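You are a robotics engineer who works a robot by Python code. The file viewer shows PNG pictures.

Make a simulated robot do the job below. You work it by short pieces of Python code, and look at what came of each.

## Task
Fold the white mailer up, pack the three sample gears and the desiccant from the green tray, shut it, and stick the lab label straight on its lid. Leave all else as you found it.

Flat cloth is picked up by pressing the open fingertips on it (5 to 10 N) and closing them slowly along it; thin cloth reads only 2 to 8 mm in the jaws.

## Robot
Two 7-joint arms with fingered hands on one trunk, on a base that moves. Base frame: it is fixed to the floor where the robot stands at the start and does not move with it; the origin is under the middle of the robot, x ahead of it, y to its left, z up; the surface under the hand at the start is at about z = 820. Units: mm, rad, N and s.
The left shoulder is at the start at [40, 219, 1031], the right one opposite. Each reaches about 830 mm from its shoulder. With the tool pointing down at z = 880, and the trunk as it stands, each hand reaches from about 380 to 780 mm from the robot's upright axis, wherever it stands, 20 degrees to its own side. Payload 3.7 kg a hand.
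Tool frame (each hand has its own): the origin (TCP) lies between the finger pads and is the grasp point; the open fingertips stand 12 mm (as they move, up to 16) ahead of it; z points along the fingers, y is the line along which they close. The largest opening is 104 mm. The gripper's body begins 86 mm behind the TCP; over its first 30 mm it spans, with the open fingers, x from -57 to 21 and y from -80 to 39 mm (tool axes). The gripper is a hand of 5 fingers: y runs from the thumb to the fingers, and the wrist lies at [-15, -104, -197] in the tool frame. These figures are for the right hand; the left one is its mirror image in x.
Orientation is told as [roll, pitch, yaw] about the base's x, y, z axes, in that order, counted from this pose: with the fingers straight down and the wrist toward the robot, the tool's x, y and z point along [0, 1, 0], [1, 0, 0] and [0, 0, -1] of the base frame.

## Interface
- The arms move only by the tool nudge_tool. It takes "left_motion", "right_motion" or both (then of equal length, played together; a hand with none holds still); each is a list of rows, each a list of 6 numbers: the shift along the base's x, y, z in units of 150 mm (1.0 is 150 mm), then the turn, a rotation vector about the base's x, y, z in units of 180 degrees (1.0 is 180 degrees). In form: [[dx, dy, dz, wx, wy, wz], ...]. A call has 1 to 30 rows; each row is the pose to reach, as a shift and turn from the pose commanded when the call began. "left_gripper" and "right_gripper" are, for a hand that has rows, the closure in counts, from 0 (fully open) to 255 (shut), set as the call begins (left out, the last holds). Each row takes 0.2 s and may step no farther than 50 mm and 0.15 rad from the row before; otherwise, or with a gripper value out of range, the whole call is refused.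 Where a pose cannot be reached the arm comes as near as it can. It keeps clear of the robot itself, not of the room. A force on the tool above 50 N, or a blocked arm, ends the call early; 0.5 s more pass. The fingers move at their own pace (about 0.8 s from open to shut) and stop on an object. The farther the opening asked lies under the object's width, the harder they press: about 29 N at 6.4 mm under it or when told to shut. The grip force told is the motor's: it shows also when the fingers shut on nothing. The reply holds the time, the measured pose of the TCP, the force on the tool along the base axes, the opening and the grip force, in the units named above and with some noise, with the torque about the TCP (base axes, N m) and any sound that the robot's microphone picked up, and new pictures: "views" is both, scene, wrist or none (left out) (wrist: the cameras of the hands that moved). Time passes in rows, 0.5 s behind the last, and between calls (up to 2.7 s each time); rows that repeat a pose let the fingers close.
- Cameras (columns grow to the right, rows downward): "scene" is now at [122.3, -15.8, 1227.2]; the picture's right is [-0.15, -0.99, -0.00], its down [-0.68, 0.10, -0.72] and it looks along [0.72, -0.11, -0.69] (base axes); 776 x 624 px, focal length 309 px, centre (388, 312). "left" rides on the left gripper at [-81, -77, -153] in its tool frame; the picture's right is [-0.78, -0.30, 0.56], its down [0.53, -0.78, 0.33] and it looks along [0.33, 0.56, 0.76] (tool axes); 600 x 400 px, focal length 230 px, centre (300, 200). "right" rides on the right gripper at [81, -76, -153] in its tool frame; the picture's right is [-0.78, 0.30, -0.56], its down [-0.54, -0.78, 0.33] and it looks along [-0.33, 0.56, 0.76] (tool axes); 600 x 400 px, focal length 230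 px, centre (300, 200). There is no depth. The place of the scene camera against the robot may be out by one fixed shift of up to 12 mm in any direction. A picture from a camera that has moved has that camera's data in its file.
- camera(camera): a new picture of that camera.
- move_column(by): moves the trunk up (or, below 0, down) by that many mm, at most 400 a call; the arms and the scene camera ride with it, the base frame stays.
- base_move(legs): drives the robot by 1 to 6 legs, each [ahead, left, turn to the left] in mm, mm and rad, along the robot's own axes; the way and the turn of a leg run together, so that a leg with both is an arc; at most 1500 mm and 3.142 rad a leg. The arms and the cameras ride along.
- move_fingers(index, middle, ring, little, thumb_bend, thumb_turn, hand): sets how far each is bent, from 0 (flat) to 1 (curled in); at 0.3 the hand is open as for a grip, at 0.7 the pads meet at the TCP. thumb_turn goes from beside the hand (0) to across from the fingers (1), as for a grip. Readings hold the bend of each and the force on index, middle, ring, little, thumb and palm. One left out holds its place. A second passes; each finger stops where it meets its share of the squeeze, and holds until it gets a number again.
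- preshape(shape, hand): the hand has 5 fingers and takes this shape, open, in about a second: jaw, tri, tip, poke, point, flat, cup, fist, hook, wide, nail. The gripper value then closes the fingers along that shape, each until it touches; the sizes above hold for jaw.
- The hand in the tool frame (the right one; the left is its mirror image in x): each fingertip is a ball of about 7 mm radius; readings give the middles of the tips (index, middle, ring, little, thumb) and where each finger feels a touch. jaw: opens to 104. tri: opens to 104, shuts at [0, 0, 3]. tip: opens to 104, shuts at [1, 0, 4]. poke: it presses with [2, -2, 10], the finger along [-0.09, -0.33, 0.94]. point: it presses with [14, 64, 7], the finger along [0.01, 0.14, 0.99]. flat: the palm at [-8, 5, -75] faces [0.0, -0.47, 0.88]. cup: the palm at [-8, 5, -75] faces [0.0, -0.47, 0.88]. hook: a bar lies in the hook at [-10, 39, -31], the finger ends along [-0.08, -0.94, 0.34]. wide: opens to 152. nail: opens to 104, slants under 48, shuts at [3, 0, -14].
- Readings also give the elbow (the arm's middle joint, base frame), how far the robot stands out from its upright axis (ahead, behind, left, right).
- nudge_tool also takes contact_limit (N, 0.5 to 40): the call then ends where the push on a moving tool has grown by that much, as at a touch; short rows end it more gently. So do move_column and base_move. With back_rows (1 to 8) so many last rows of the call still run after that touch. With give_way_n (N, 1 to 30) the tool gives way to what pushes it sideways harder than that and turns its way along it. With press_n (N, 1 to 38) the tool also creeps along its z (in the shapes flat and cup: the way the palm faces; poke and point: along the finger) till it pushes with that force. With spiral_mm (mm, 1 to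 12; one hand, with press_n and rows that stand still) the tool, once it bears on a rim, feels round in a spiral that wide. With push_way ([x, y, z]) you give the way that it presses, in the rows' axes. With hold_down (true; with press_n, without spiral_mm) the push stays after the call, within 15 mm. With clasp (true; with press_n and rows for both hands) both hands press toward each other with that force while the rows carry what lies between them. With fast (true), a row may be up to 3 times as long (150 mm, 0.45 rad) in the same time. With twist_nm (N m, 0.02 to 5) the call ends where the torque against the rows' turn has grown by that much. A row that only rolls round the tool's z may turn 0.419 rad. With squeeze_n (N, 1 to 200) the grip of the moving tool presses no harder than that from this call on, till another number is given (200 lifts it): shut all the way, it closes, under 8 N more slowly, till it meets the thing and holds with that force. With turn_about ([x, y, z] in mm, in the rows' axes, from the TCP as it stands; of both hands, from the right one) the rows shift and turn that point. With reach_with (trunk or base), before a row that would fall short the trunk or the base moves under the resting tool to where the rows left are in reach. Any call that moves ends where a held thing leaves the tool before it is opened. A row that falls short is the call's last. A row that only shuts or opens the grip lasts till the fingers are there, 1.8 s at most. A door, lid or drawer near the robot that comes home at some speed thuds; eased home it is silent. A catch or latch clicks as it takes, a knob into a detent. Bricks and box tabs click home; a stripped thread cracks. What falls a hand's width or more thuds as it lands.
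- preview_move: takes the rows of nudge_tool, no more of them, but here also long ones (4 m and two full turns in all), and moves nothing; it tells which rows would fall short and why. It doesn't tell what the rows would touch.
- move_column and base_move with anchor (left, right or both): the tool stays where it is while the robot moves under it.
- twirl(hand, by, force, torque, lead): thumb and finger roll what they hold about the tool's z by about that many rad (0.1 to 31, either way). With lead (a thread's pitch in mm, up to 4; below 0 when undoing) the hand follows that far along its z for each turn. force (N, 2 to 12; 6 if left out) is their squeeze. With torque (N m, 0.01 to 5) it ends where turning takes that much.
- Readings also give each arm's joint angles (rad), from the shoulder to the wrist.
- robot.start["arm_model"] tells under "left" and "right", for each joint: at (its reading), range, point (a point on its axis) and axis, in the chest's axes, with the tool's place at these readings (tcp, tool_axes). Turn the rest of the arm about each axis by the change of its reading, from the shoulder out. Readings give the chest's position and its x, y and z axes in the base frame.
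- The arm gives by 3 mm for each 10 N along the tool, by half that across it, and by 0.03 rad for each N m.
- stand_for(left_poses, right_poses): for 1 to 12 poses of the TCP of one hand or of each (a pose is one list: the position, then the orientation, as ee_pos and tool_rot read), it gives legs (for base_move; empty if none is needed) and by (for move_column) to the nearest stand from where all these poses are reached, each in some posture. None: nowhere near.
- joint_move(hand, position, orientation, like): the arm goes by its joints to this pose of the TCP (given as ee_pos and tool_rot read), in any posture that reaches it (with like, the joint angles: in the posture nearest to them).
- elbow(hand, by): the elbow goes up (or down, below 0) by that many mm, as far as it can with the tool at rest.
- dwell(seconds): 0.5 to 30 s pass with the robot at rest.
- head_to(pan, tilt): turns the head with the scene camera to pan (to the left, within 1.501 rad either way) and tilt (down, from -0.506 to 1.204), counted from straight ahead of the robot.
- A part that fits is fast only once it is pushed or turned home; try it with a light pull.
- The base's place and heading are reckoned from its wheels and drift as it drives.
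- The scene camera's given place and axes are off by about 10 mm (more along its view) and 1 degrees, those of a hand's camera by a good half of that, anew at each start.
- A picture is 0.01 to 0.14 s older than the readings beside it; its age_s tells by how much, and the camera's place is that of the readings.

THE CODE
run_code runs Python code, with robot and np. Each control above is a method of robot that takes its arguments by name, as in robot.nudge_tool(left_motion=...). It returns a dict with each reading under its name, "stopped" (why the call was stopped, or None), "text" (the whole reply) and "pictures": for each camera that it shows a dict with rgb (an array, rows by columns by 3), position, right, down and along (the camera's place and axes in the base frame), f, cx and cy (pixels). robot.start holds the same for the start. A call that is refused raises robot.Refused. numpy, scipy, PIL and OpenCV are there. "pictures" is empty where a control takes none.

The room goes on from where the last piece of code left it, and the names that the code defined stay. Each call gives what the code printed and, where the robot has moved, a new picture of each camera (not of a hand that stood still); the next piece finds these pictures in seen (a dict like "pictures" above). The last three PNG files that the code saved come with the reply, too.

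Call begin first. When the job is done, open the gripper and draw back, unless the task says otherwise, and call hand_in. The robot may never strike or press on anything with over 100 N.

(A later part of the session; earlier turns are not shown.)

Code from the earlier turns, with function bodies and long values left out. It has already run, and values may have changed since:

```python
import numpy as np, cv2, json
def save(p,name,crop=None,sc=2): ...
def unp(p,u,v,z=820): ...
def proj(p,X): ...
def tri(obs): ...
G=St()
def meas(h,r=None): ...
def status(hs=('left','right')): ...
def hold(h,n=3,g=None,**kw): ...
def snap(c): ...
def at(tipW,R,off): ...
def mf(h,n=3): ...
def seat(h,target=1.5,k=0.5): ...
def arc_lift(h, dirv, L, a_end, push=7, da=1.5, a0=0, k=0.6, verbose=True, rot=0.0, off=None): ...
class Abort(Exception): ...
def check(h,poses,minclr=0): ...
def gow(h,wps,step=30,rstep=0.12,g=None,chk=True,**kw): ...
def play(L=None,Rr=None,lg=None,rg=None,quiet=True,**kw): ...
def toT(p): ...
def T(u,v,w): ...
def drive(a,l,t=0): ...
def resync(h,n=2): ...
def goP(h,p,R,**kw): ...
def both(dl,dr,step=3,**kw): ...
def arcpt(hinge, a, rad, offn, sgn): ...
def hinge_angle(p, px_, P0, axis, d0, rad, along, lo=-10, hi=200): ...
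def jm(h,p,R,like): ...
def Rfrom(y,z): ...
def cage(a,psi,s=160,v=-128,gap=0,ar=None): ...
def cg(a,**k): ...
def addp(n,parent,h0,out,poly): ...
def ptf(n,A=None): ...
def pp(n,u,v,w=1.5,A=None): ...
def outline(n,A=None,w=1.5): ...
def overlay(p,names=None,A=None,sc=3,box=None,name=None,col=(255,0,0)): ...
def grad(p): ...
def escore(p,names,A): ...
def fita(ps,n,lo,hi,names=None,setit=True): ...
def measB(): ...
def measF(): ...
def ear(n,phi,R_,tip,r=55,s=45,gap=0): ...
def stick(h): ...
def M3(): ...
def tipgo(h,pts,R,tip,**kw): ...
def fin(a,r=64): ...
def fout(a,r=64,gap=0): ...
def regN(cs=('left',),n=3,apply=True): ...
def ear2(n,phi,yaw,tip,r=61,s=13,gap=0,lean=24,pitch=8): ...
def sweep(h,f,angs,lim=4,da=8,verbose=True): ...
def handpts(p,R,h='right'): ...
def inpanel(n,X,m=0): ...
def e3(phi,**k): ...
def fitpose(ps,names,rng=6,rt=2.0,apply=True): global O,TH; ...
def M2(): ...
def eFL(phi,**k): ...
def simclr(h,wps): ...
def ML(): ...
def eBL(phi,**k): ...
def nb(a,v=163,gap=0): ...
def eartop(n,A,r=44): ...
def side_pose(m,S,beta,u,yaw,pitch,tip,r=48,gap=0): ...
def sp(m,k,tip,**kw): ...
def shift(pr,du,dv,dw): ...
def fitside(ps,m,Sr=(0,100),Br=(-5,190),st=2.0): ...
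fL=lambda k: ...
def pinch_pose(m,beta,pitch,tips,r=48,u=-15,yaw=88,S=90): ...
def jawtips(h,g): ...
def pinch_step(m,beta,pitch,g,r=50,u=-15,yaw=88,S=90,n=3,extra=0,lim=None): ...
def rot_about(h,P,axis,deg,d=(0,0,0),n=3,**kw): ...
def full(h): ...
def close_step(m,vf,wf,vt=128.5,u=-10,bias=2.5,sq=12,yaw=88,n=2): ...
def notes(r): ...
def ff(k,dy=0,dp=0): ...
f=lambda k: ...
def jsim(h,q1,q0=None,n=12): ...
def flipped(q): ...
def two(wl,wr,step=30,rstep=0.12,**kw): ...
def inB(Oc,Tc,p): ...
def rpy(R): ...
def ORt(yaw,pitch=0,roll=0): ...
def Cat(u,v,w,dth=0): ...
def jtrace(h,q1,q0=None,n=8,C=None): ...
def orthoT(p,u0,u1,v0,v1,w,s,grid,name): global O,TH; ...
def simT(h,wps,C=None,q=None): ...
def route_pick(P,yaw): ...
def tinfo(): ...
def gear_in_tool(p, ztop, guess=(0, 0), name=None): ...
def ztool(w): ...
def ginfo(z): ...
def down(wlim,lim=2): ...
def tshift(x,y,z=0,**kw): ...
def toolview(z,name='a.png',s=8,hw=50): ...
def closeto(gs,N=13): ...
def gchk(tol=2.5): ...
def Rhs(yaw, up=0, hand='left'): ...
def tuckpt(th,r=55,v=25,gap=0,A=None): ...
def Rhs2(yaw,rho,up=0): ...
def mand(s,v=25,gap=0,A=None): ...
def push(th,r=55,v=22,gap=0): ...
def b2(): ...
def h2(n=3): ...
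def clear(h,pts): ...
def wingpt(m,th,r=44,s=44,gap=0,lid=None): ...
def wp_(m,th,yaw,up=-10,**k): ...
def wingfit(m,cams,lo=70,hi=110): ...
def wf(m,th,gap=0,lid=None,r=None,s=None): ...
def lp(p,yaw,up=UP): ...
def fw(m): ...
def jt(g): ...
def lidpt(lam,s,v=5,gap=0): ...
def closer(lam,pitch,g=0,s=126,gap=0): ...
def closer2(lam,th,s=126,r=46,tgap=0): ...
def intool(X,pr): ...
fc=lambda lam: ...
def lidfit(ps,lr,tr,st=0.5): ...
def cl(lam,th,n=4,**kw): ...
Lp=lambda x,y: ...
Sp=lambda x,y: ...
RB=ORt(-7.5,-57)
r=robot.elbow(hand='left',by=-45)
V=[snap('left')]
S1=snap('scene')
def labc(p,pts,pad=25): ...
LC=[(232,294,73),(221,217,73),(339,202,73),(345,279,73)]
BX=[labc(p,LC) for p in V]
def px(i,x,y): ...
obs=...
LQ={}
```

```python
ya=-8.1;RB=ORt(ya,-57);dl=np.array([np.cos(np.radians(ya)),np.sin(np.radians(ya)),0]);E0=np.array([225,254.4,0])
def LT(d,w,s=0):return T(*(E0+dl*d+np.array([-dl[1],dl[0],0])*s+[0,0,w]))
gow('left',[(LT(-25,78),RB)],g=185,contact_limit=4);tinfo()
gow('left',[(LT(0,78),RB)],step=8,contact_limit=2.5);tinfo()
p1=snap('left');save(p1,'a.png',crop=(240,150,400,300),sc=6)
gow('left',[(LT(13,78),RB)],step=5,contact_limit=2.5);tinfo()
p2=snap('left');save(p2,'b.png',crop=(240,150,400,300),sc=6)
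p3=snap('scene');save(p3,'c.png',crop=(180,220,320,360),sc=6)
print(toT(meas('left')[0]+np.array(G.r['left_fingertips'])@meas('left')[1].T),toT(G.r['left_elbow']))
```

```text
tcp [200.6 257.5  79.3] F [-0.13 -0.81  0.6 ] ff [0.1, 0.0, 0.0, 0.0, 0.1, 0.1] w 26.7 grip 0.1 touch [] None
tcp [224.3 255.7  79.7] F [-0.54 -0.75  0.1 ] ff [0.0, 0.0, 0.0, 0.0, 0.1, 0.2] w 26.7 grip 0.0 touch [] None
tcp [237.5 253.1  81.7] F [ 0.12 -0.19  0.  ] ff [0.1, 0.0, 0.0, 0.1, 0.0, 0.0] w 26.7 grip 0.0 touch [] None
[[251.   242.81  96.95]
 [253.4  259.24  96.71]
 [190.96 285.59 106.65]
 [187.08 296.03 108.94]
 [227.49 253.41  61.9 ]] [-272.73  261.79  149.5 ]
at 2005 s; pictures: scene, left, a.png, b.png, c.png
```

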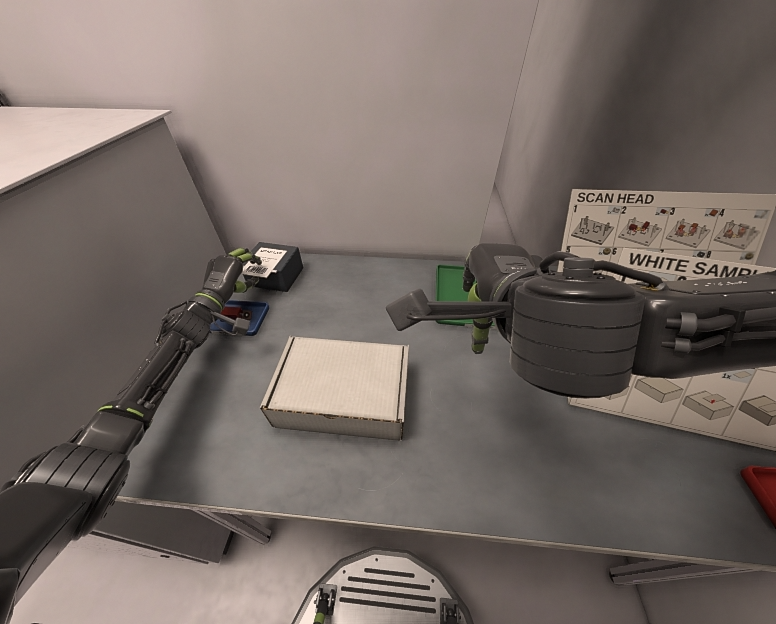

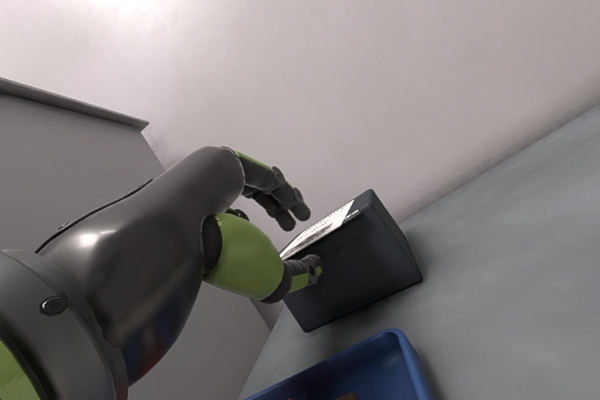

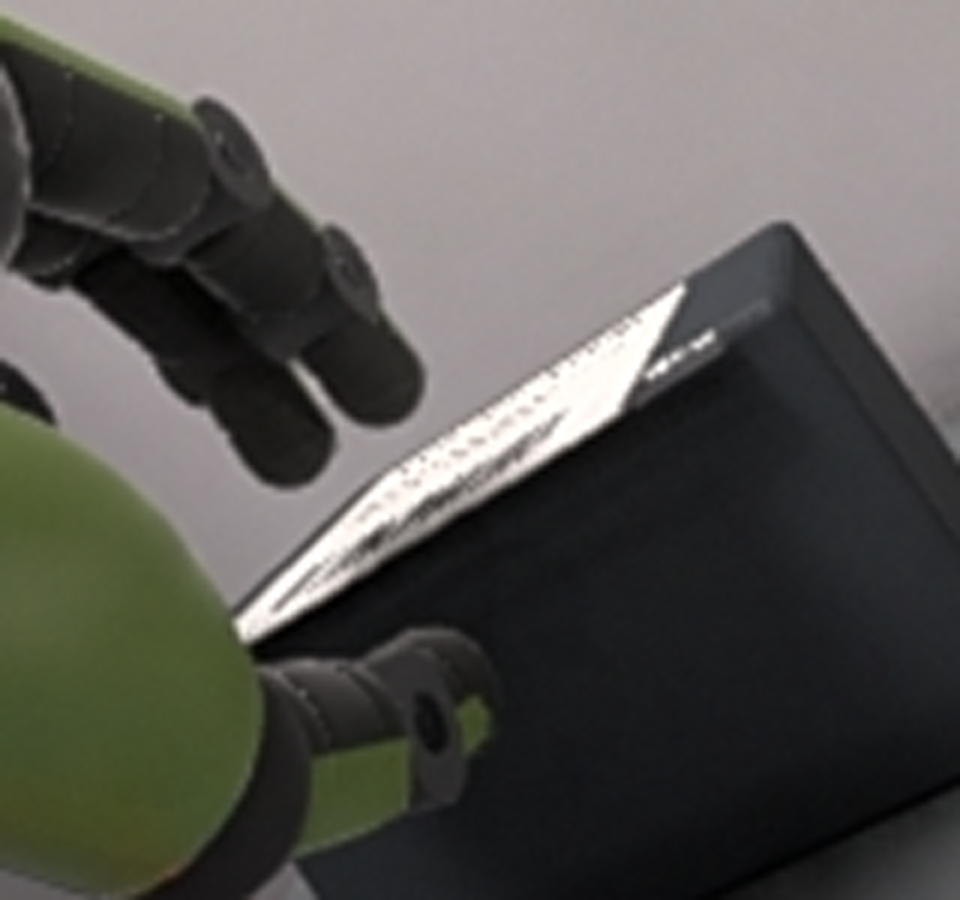

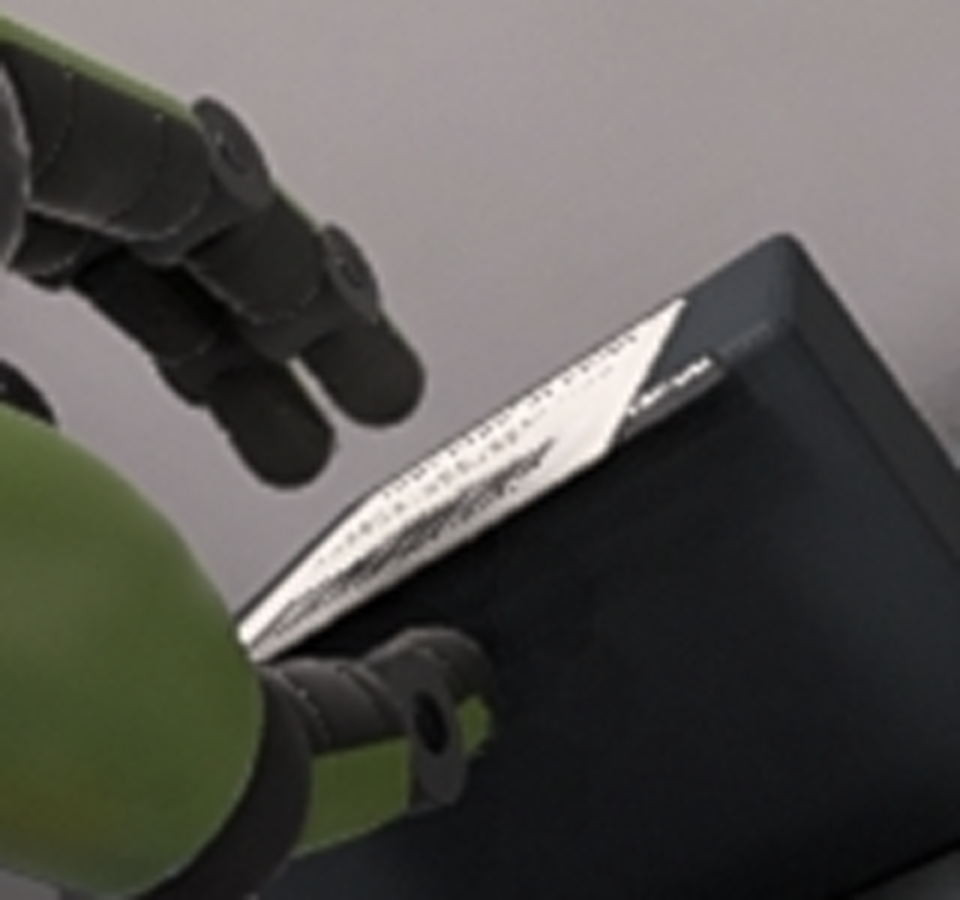

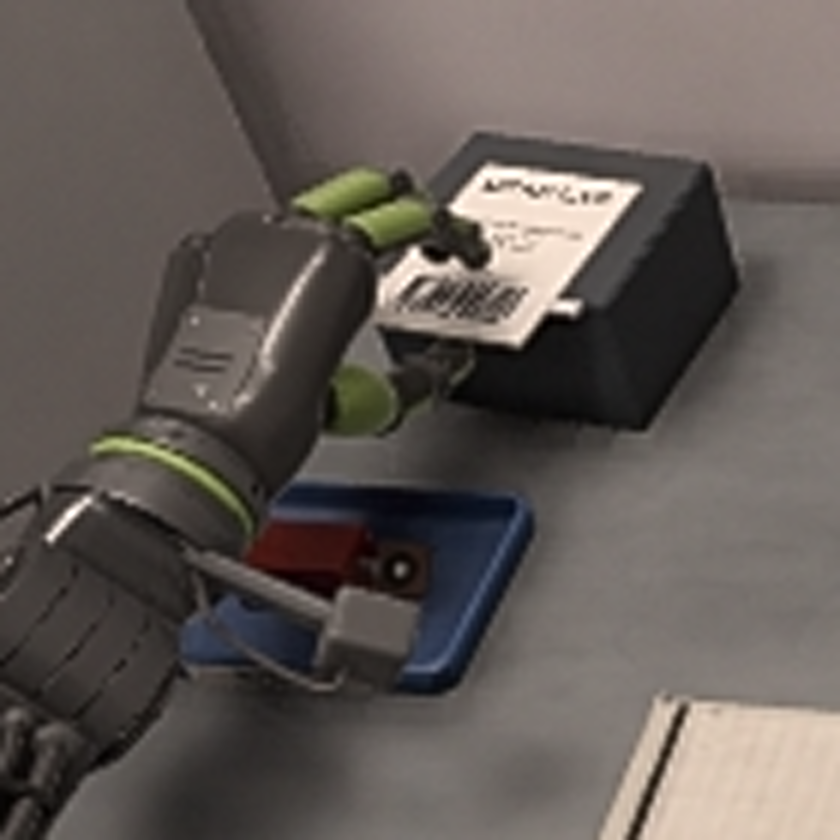

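```python
resync('left',3);print(toT(G.cmd['left'][0]))
gow('left',[(LT(13.5,78),RB)],step=5,contact_limit=2.5);hold('left',2);tinfo()
def tipsT(hh='left'):
    p,R=meas(hh);return toT(p+np.array(G.r[hh+'_fingertips'])@R.T)[[0,1,4]].round(1).tolist()
for g in (215,228,238):
    hold('left',3,g,squeeze_n=8);tinfo();print(g,tipsT())
    if max(G.r['left_finger forces'])>0.6:break
p2=snap('left');save(p2,'b.png',crop=(240,150,400,300),sc=6)
```

```text
[237.31 253.31  81.57]
tcp [237.9 253.   76.9] F [ 0.04  0.18 -0.33] ff [0.0, 0.0, 0.0, 0.0, 0.0, 0.1] w 26.7 grip 0.1 touch [] None
tcp [237.9 253.   76.9] F [-0.14 -0.15  0.12] ff [0.0, 0.0, 0.1, 0.0, 0.0, 0.0] w 15.5 grip 0.0 touch [] None
215 [[248.5, 243.6, 88.2], [250.6, 259.6, 87.2], [231.3, 253.4, 61.8]]
tcp [237.9 253.   77. ] F [ 0.05  0.03 -0.12] ff [0.1, 0.0, 0.0, 0.0, 0.0, 0.0] w 9.9 grip 0.1 touch [] None
228 [[246.6, 242.6, 84.7], [248.2, 260.7, 84.4], [234.8, 253.2, 66.0]]
tcp [238. 253.  77.] F [-0.04 -0.05 -0.08] ff [2.5, 1.4, 0.1, 0.0, 4.6, 0.0] w 8.1 grip 7.5 touch [(0, [244.1, 244.0, 76.3]), (1, [249.4, 256.0, 77.2]), (4, [228.0, 253.0, 77.7])] None
238 [[244.0, 243.9, 82.9], [247.1, 260.7, 84.2], [235.8, 253.2, 70.4]]
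at 2011 s; pictures: scene, left, b.png
```

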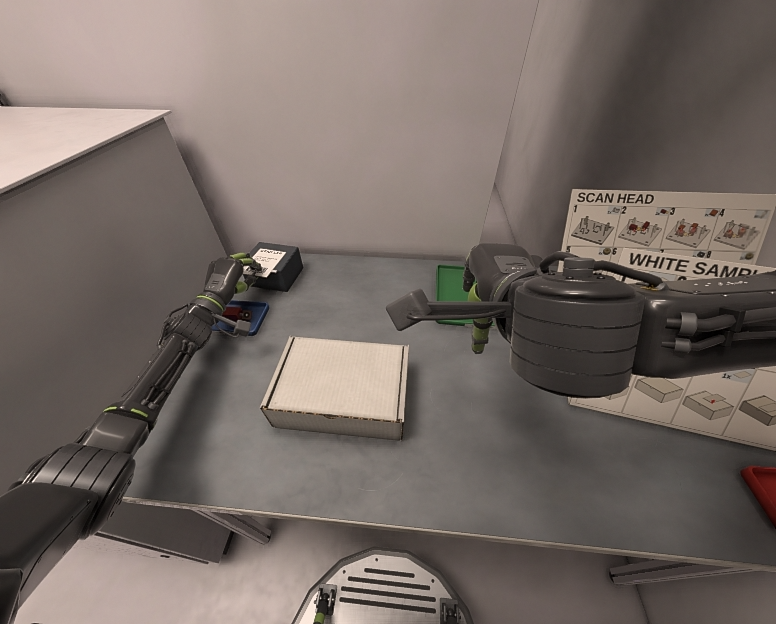

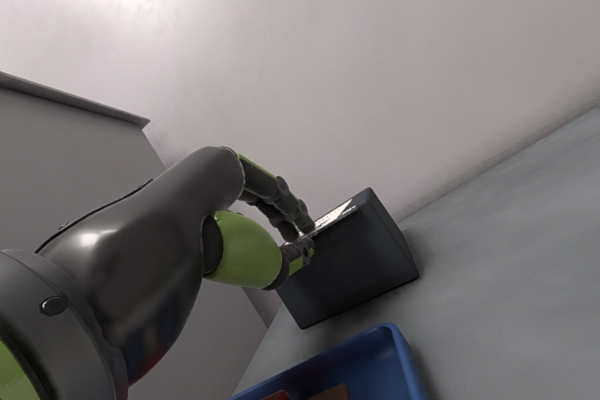

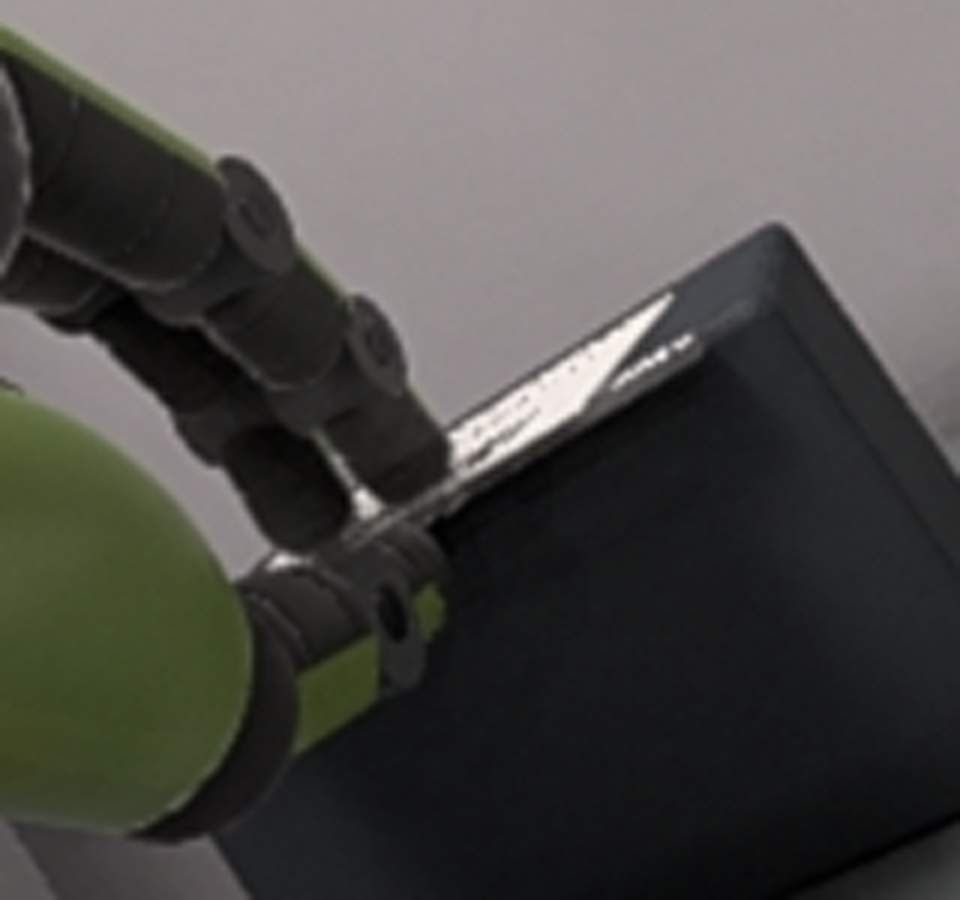

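```python
hold('left',3,248,squeeze_n=14);tinfo();print(tipsT())
hold('left',3);tinfo();print(tipsT())
p2=snap('left');save(p2,'b.png',crop=(240,150,400,300),sc=6)
p3=snap('scene');save(p3,'c.png',crop=(200,230,320,320),sc=8)
p4=snap('right');save(p4,'a.png',crop=(0,0,150,110),sc=6)
```

```text
tcp [237.1 252.6  77.8] F [-0.12 -0.2   1.28] ff [6.0, 6.9, 0.0, 0.1, 10.8, 0.0] w 7.0 grip 13.8 touch [(0, [243.3, 244.0, 77.3]), (1, [249.5, 258.8, 77.2]), (4, [227.1, 252.9, 78.1])] None
[[242.6, 244.3, 82.4], [245.7, 260.5, 84.5], [234.6, 252.6, 71.9]]
tcp [237.3 253.1  76.6] F [ 0.53 -0.1   1.97] ff [4.6, 8.4, 0.0, 0.0, 11.5, 0.1] w 8.1 grip 14.5 touch [(0, [241.9, 244.5, 77.2]), (1, [251.2, 258.8, 76.6]), (4, [226.9, 253.8, 77.3])] None
[[242.8, 244.8, 81.2], [246.4, 261.5, 84.2], [234.7, 253.1, 70.7]]
at 2013 s; pictures: scene, b.png, c.png, a.png
```

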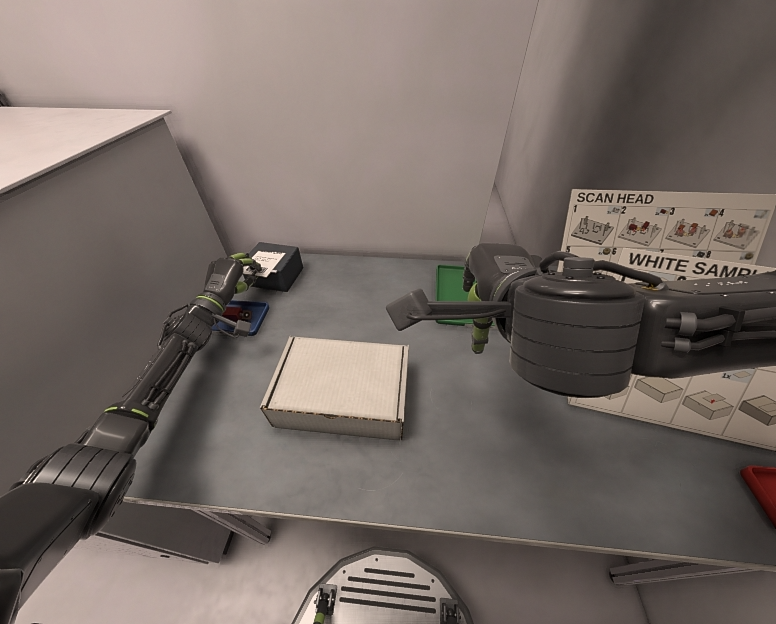

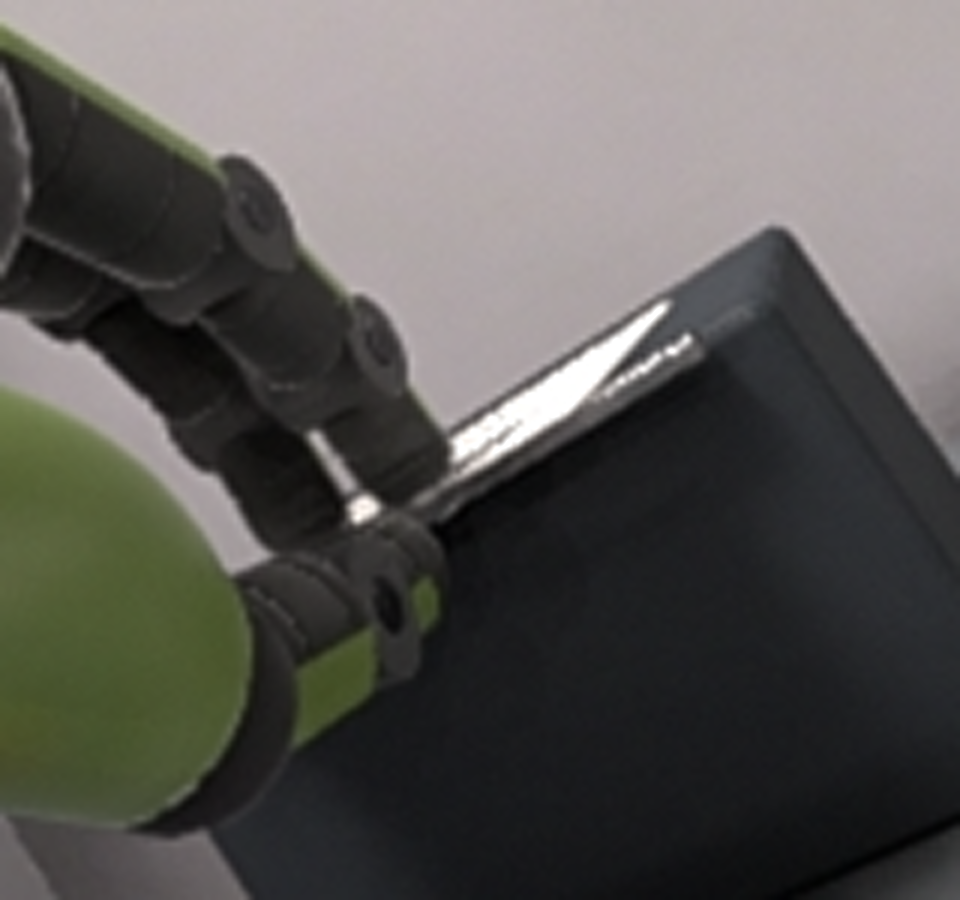

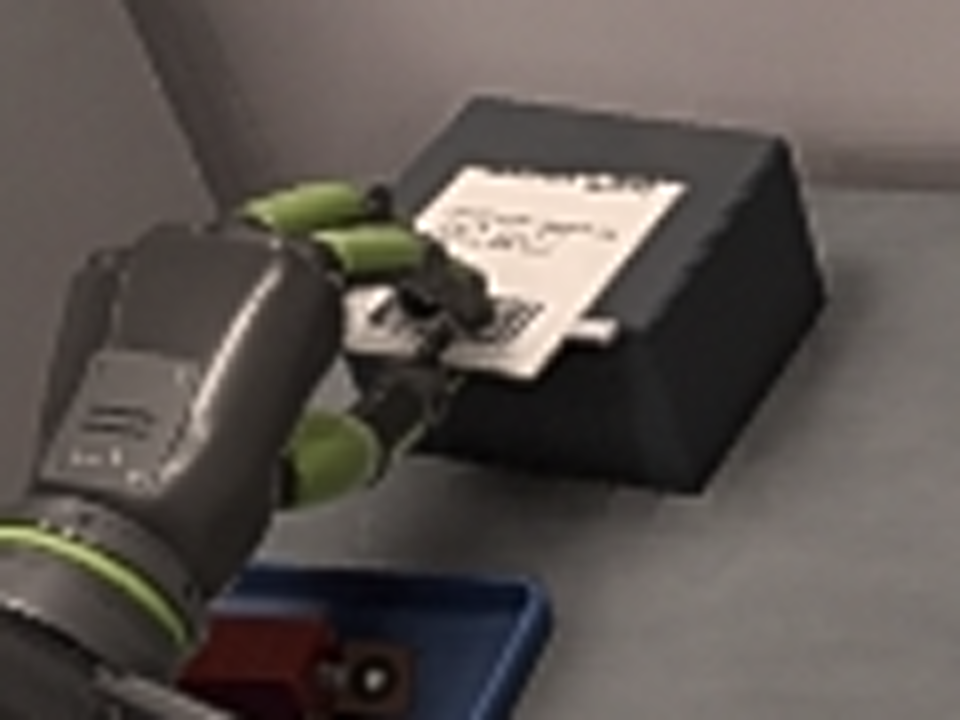

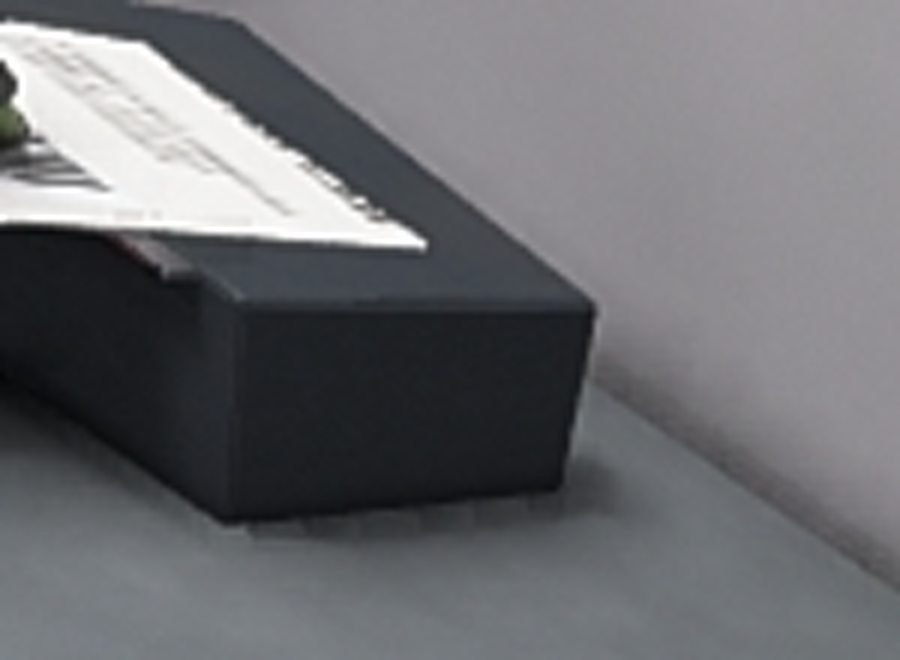

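```python
gow('left',[(LT(12,83),RB)],step=3,contact_limit=5,squeeze_n=10);tinfo();print(tipsT())
gow('left',[(LT(8,92),RB)],step=3,contact_limit=5);tinfo();print(tipsT())
p2=snap('left');save(p2,'b.png',crop=(240,150,400,300),sc=6)
p3=snap('scene');save(p3,'c.png',crop=(200,230,320,320),sc=8)
p4=snap('right');save(p4,'a.png',crop=(0,0,150,110),sc=6)
```

```text
tcp [235.8 252.8  81.5] F [ 2.21 -0.01  2.2 ] ff [4.1, 5.0, 0.0, 0.0, 7.6, 0.0] w 5.3 grip 10.3 touch [(0, [242.2, 243.3, 81.4]), (1, [248.5, 257.6, 81.5]), (4, [226.9, 254.1, 82.1])] None
[[242.4, 243.7, 86.6], [244.6, 261.1, 87.2], [234.2, 253.3, 76.6]]
tcp [232.4 254.4  90.2] F [-0.24  1.59  0.3 ] ff [3.0, 2.7, 0.1, 0.0, 5.4, 0.0] w 6.2 grip 9.7 touch [(0, [236.8, 244.8, 89.8]), (1, [240.6, 261.9, 90.4]), (4, [230.0, 254.5, 90.8])] None
[[238.1, 244.9, 95.7], [241.2, 262.7, 95.9], [230.3, 254.8, 84.9]]
at 2015 s; pictures: scene, left, b.png, c.png, a.png
```

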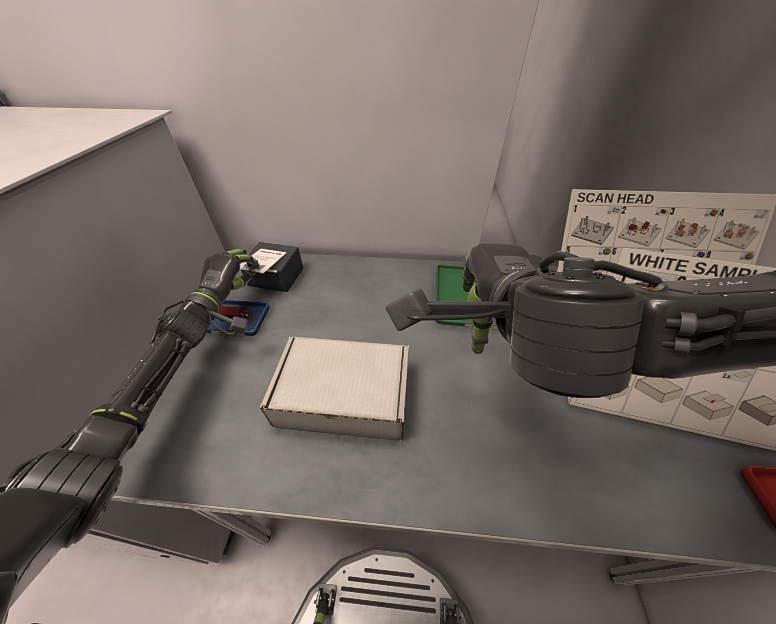

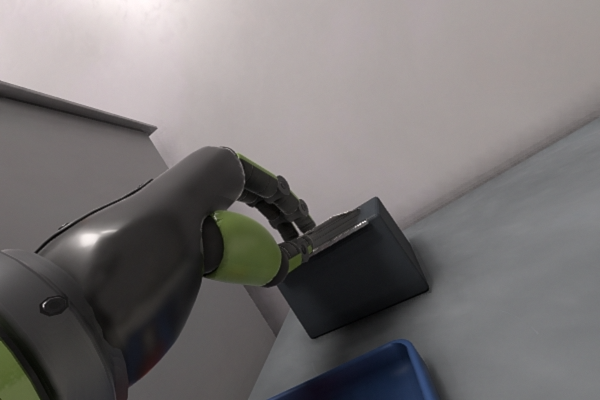

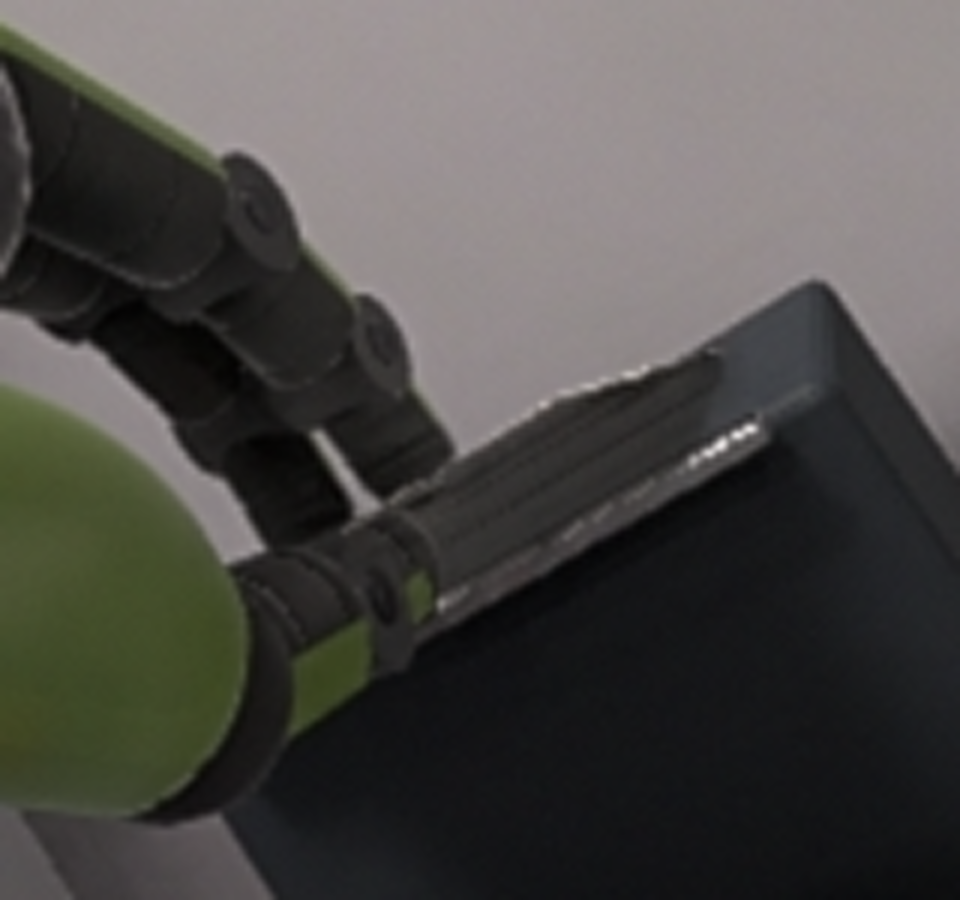

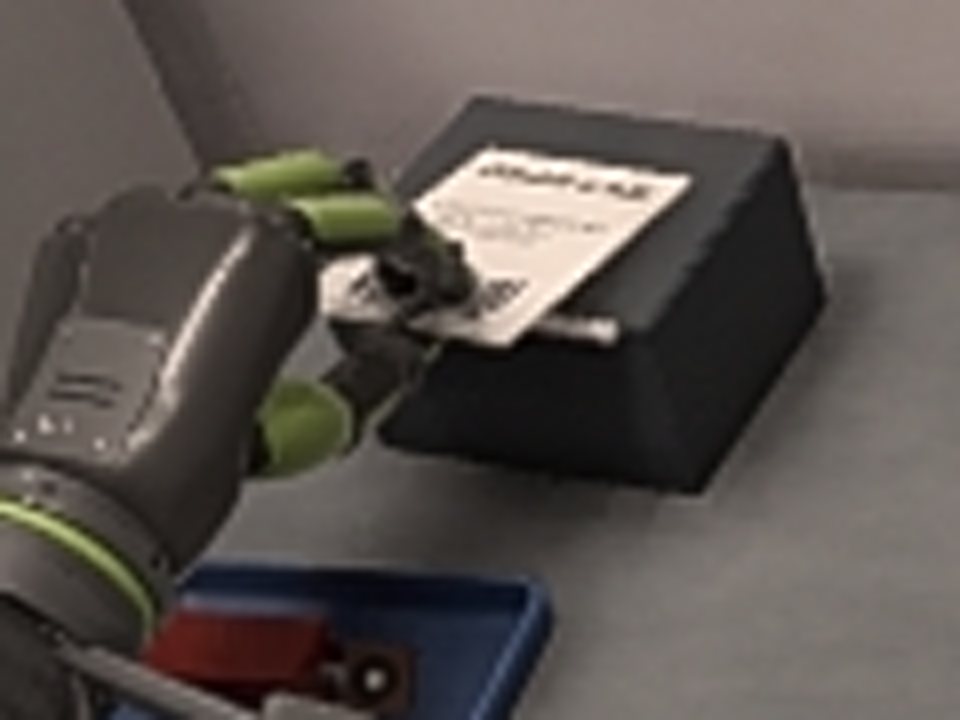

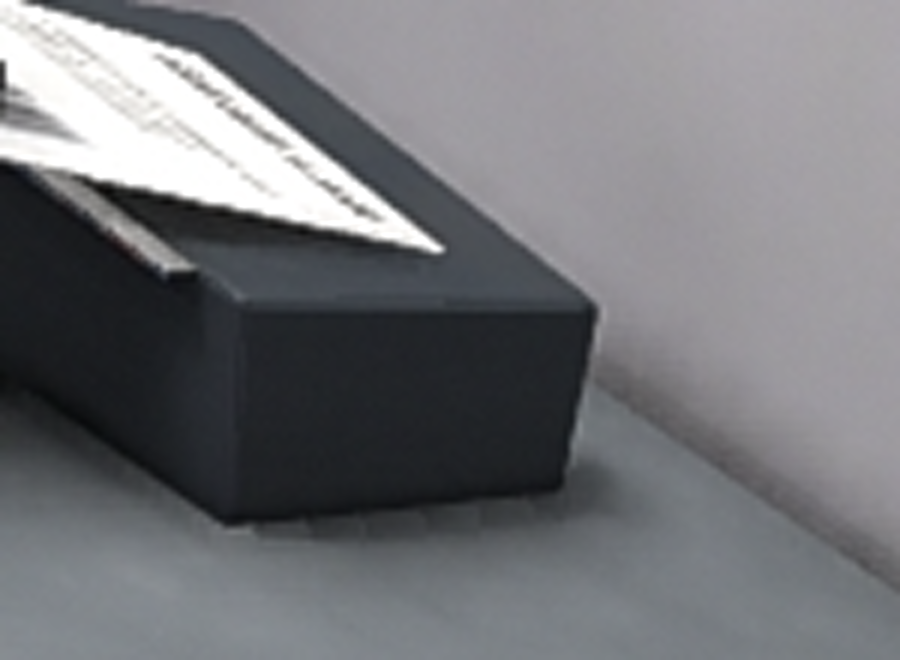

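```python
for d,w in ((10,105),(14,120),(20,140),(20,165)):
    gow('left',[(LT(d,w),RB)],step=5,contact_limit=4);tinfo()
    if G.r['stopped']:break
print(tipsT(),toT(G.r['left_elbow']))
p2=snap('left');save(p2,'b.png',crop=(240,150,420,330),sc=5)
p3=snap('scene');save(p3,'c.png',crop=(190,200,320,320),sc=7)
p4=snap('right');save(p4,'a.png',crop=(0,0,150,110),sc=6)
```

```text
tcp [233.8 252.8 102.6] F [0.  0.  0.5] ff [3.7, 2.0, 0.0, 0.0, 5.5, 0.1] w 4.8 grip 9.6 touch [(0, [238.3, 244.6, 102.7]), (1, [240.1, 260.8, 103.0]), (4, [233.8, 251.8, 103.4])] None
tcp [238.8 252.1 119.5] F [ 0.36  0.43 -0.4 ] ff [3.5, 2.3, 0.0, 0.0, 5.9, 0.0] w 2.2 grip 7.7 touch [(0, [242.0, 243.3, 118.9]), (1, [245.4, 260.1, 120.4]), (4, [240.4, 251.8, 120.6])] None
STOP stopped in row 5 (left hand): the held thing left the tool; the commanded pose is now the measured one
tcp [244.2 251.2 136.5] F [ 0.61 -0.15  0.7 ] ff [0.0, 0.0, 0.1, 0.0, 0.0, 0.0] w 2.4 grip 0.0 touch [] stopped in row 5 (left hand): the held thing left the tool; the commanded pose is now the measured one
[[251.1, 241.1, 142.3], [253.8, 259.0, 141.6], [242.3, 251.9, 126.6]] [-270.25  286.8   168.5 ]
at 2020 s; pictures: scene, left, b.png, c.png, a.png
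```

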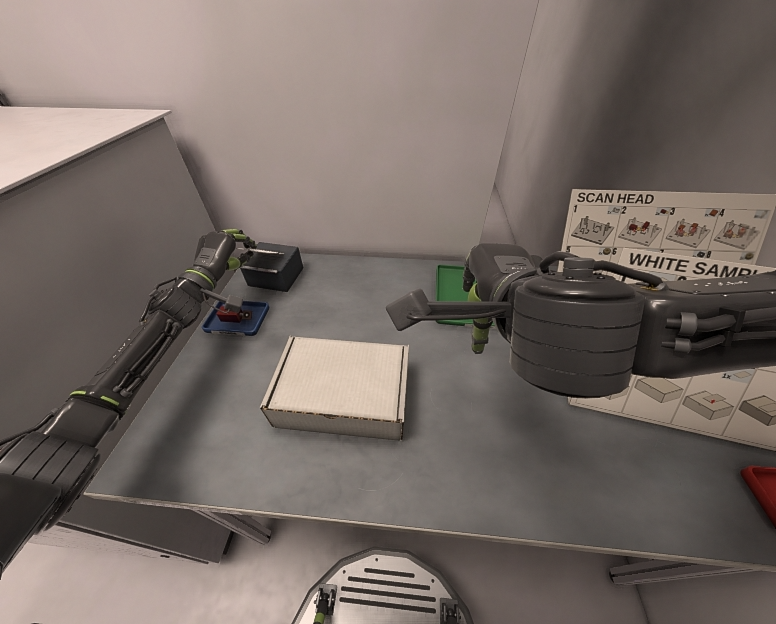

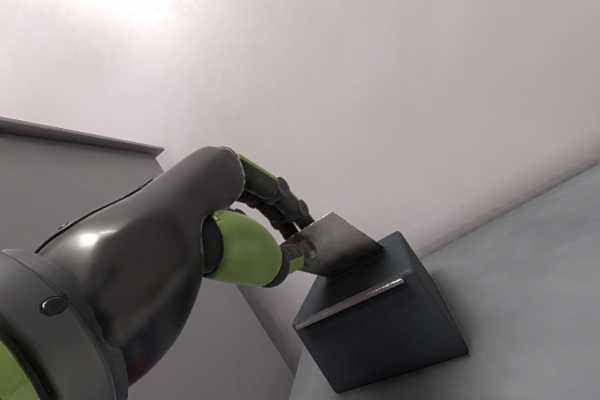

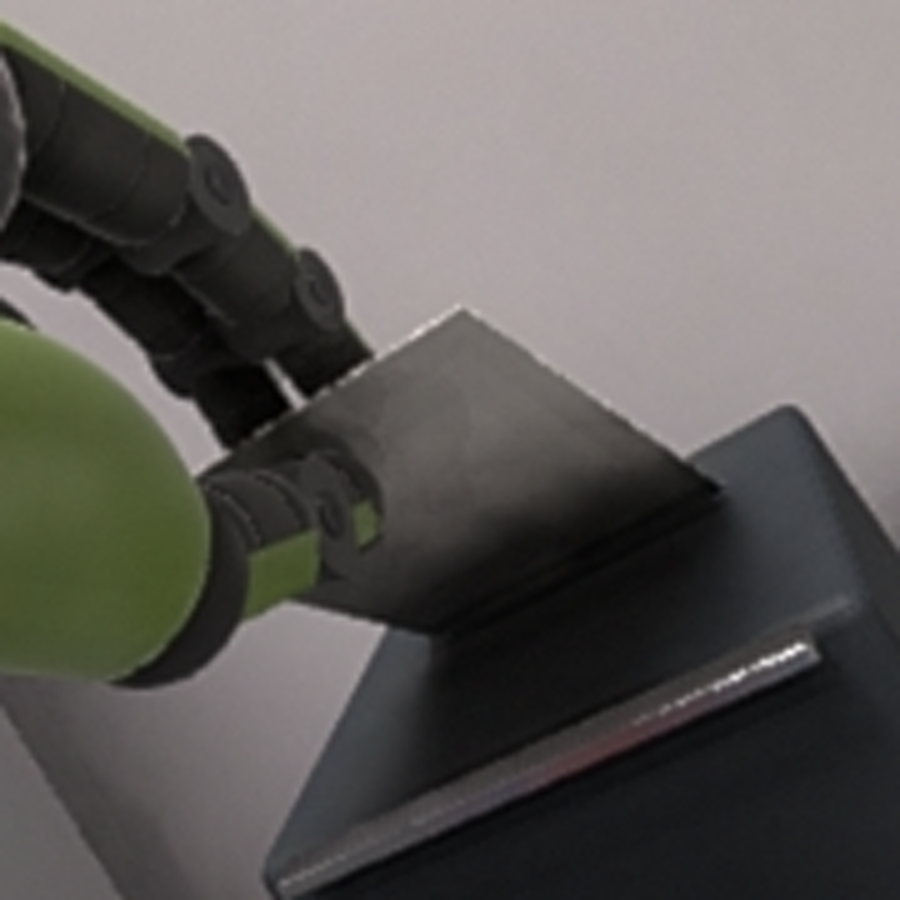

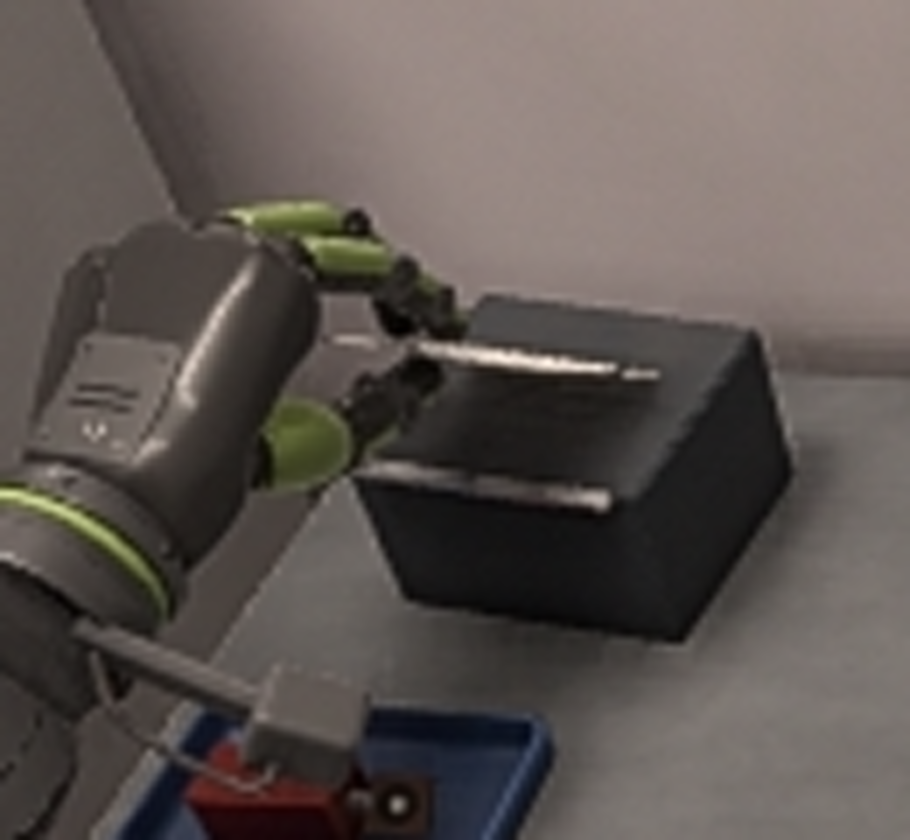

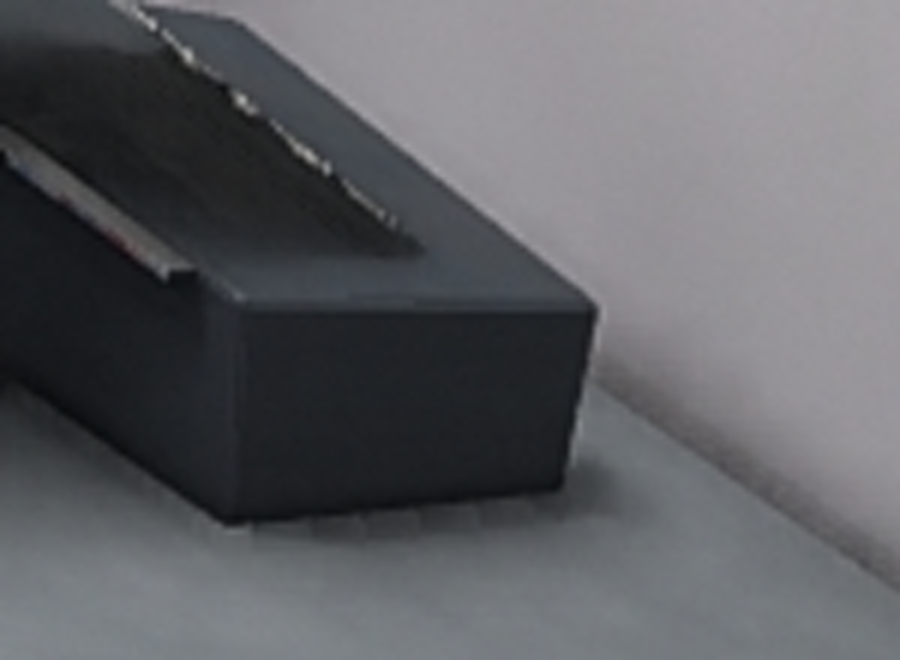

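```python
hold('left',4,255,squeeze_n=10);tinfo();print(tipsT())
hold('left',4);tinfo()
p2=snap('left');save(p2,'b.png',crop=(240,150,420,330),sc=5)
p4=snap('right');save(p4,'a.png',crop=(0,0,150,110),sc=6)
```

```text
tcp [244.3 251.1 136.3] F [-0.03 -0.2   0.04] ff [4.2, 4.9, 0.0, 0.0, 9.2, 0.1] w 0.0 grip 9.6 touch [(0, [245.8, 242.1, 135.6]), (1, [248.8, 258.6, 133.6]), (4, [246.5, 250.9, 135.1])] None
[[249.1, 241.4, 139.2], [251.1, 257.8, 138.3], [244.2, 251.4, 129.8]]
tcp [244.3 251.1 136.4] F [ 0.18 -0.15  0.11] ff [4.2, 4.9, 0.0, 0.1, 9.1, 0.0] w 0.0 grip 9.9 touch [(0, [245.8, 241.5, 135.9]), (1, [249.1, 257.9, 134.6]), (4, [246.4, 250.9, 134.6])] None
at 2022 s; pictures: scene, b.png, a.png
```

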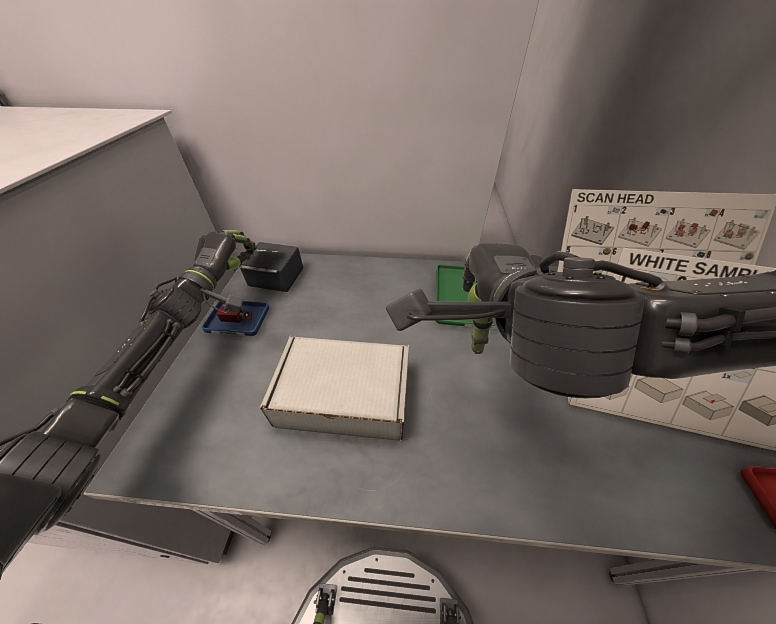

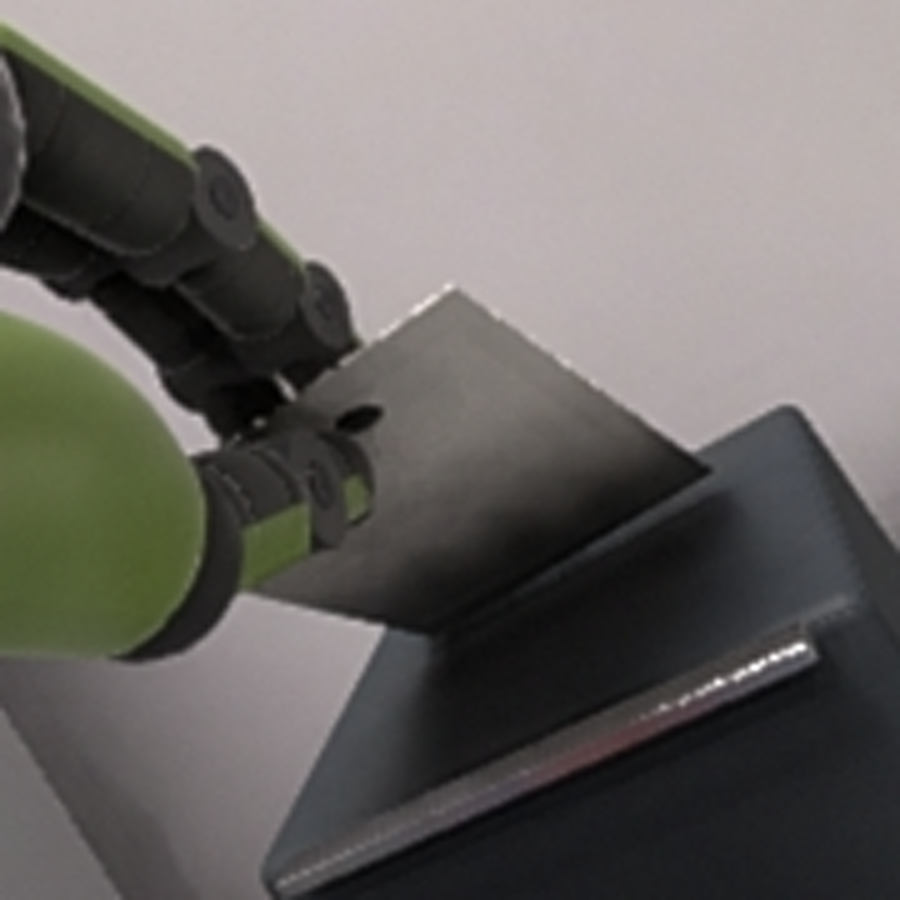

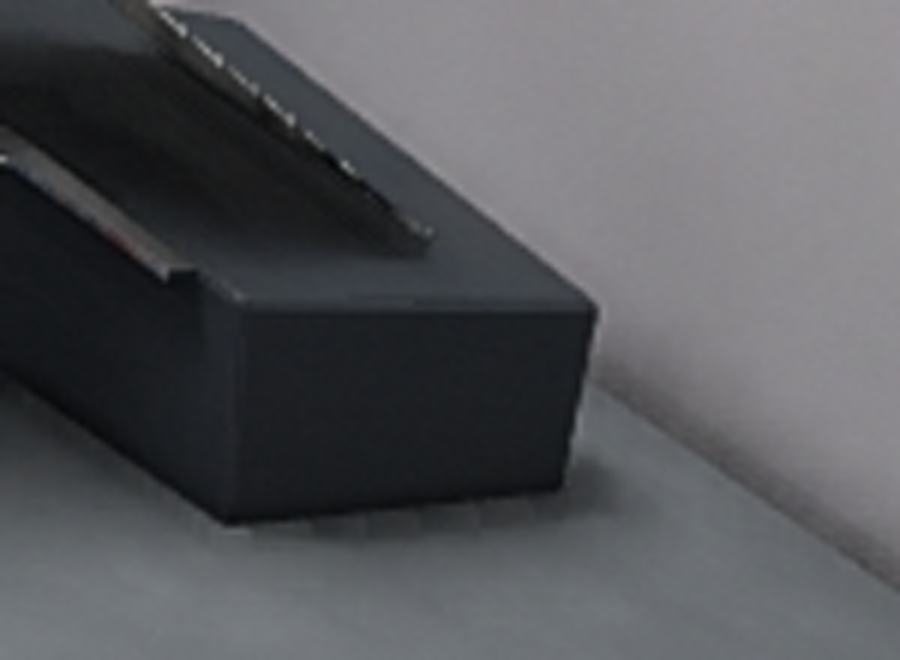

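```python
hold('left',3,squeeze_n=6);tinfo()
gow('left',[(LT(20,170),RB)],step=8);tinfo()
gow('left',[(T(215,215,200),ORt(ya,-65))],step=12,rstep=0.05);tinfo();print(toT(G.r['left_elbow']))
pa=snap('left');save(pa,'a.png',crop=(240,150,420,330),sc=5)
pb=snap('scene');save(pb,'b.png',crop=(190,180,340,320),sc=6)
```

```text
tcp [244.3 251.1 136.3] F [-0.24  0.11  0.04] ff [2.8, 3.0, 0.1, 0.1, 5.9, 0.1] w 0.0 grip 5.9 touch [(0, [246.8, 241.1, 134.9]), (1, [248.2, 259.1, 134.3]), (4, [247.6, 251.0, 134.5])] None
tcp [244.  251.9 169.6] F [-0.49 -0.14 -0.1 ] ff [3.0, 3.1, 0.0, 0.0, 6.0, 0.0] w 0.0 grip 6.7 touch [(0, [246.2, 242.2, 168.0]), (1, [248.0, 259.4, 168.2]), (4, [245.7, 252.2, 167.7])] None
tcp [214.5 213.9 201.7] F [-0.17 -0.32 -0.5 ] ff [2.6, 2.5, 0.1, 0.0, 5.2, 0.1] w 0.0 grip 6.4 touch [(0, [217.0, 205.0, 201.0]), (1, [219.0, 220.7, 199.7]), (4, [217.4, 213.2, 200.3])] None
[-295.77  282.51  149.1 ]
at 2026 s; pictures: scene, left, a.png, b.png
```

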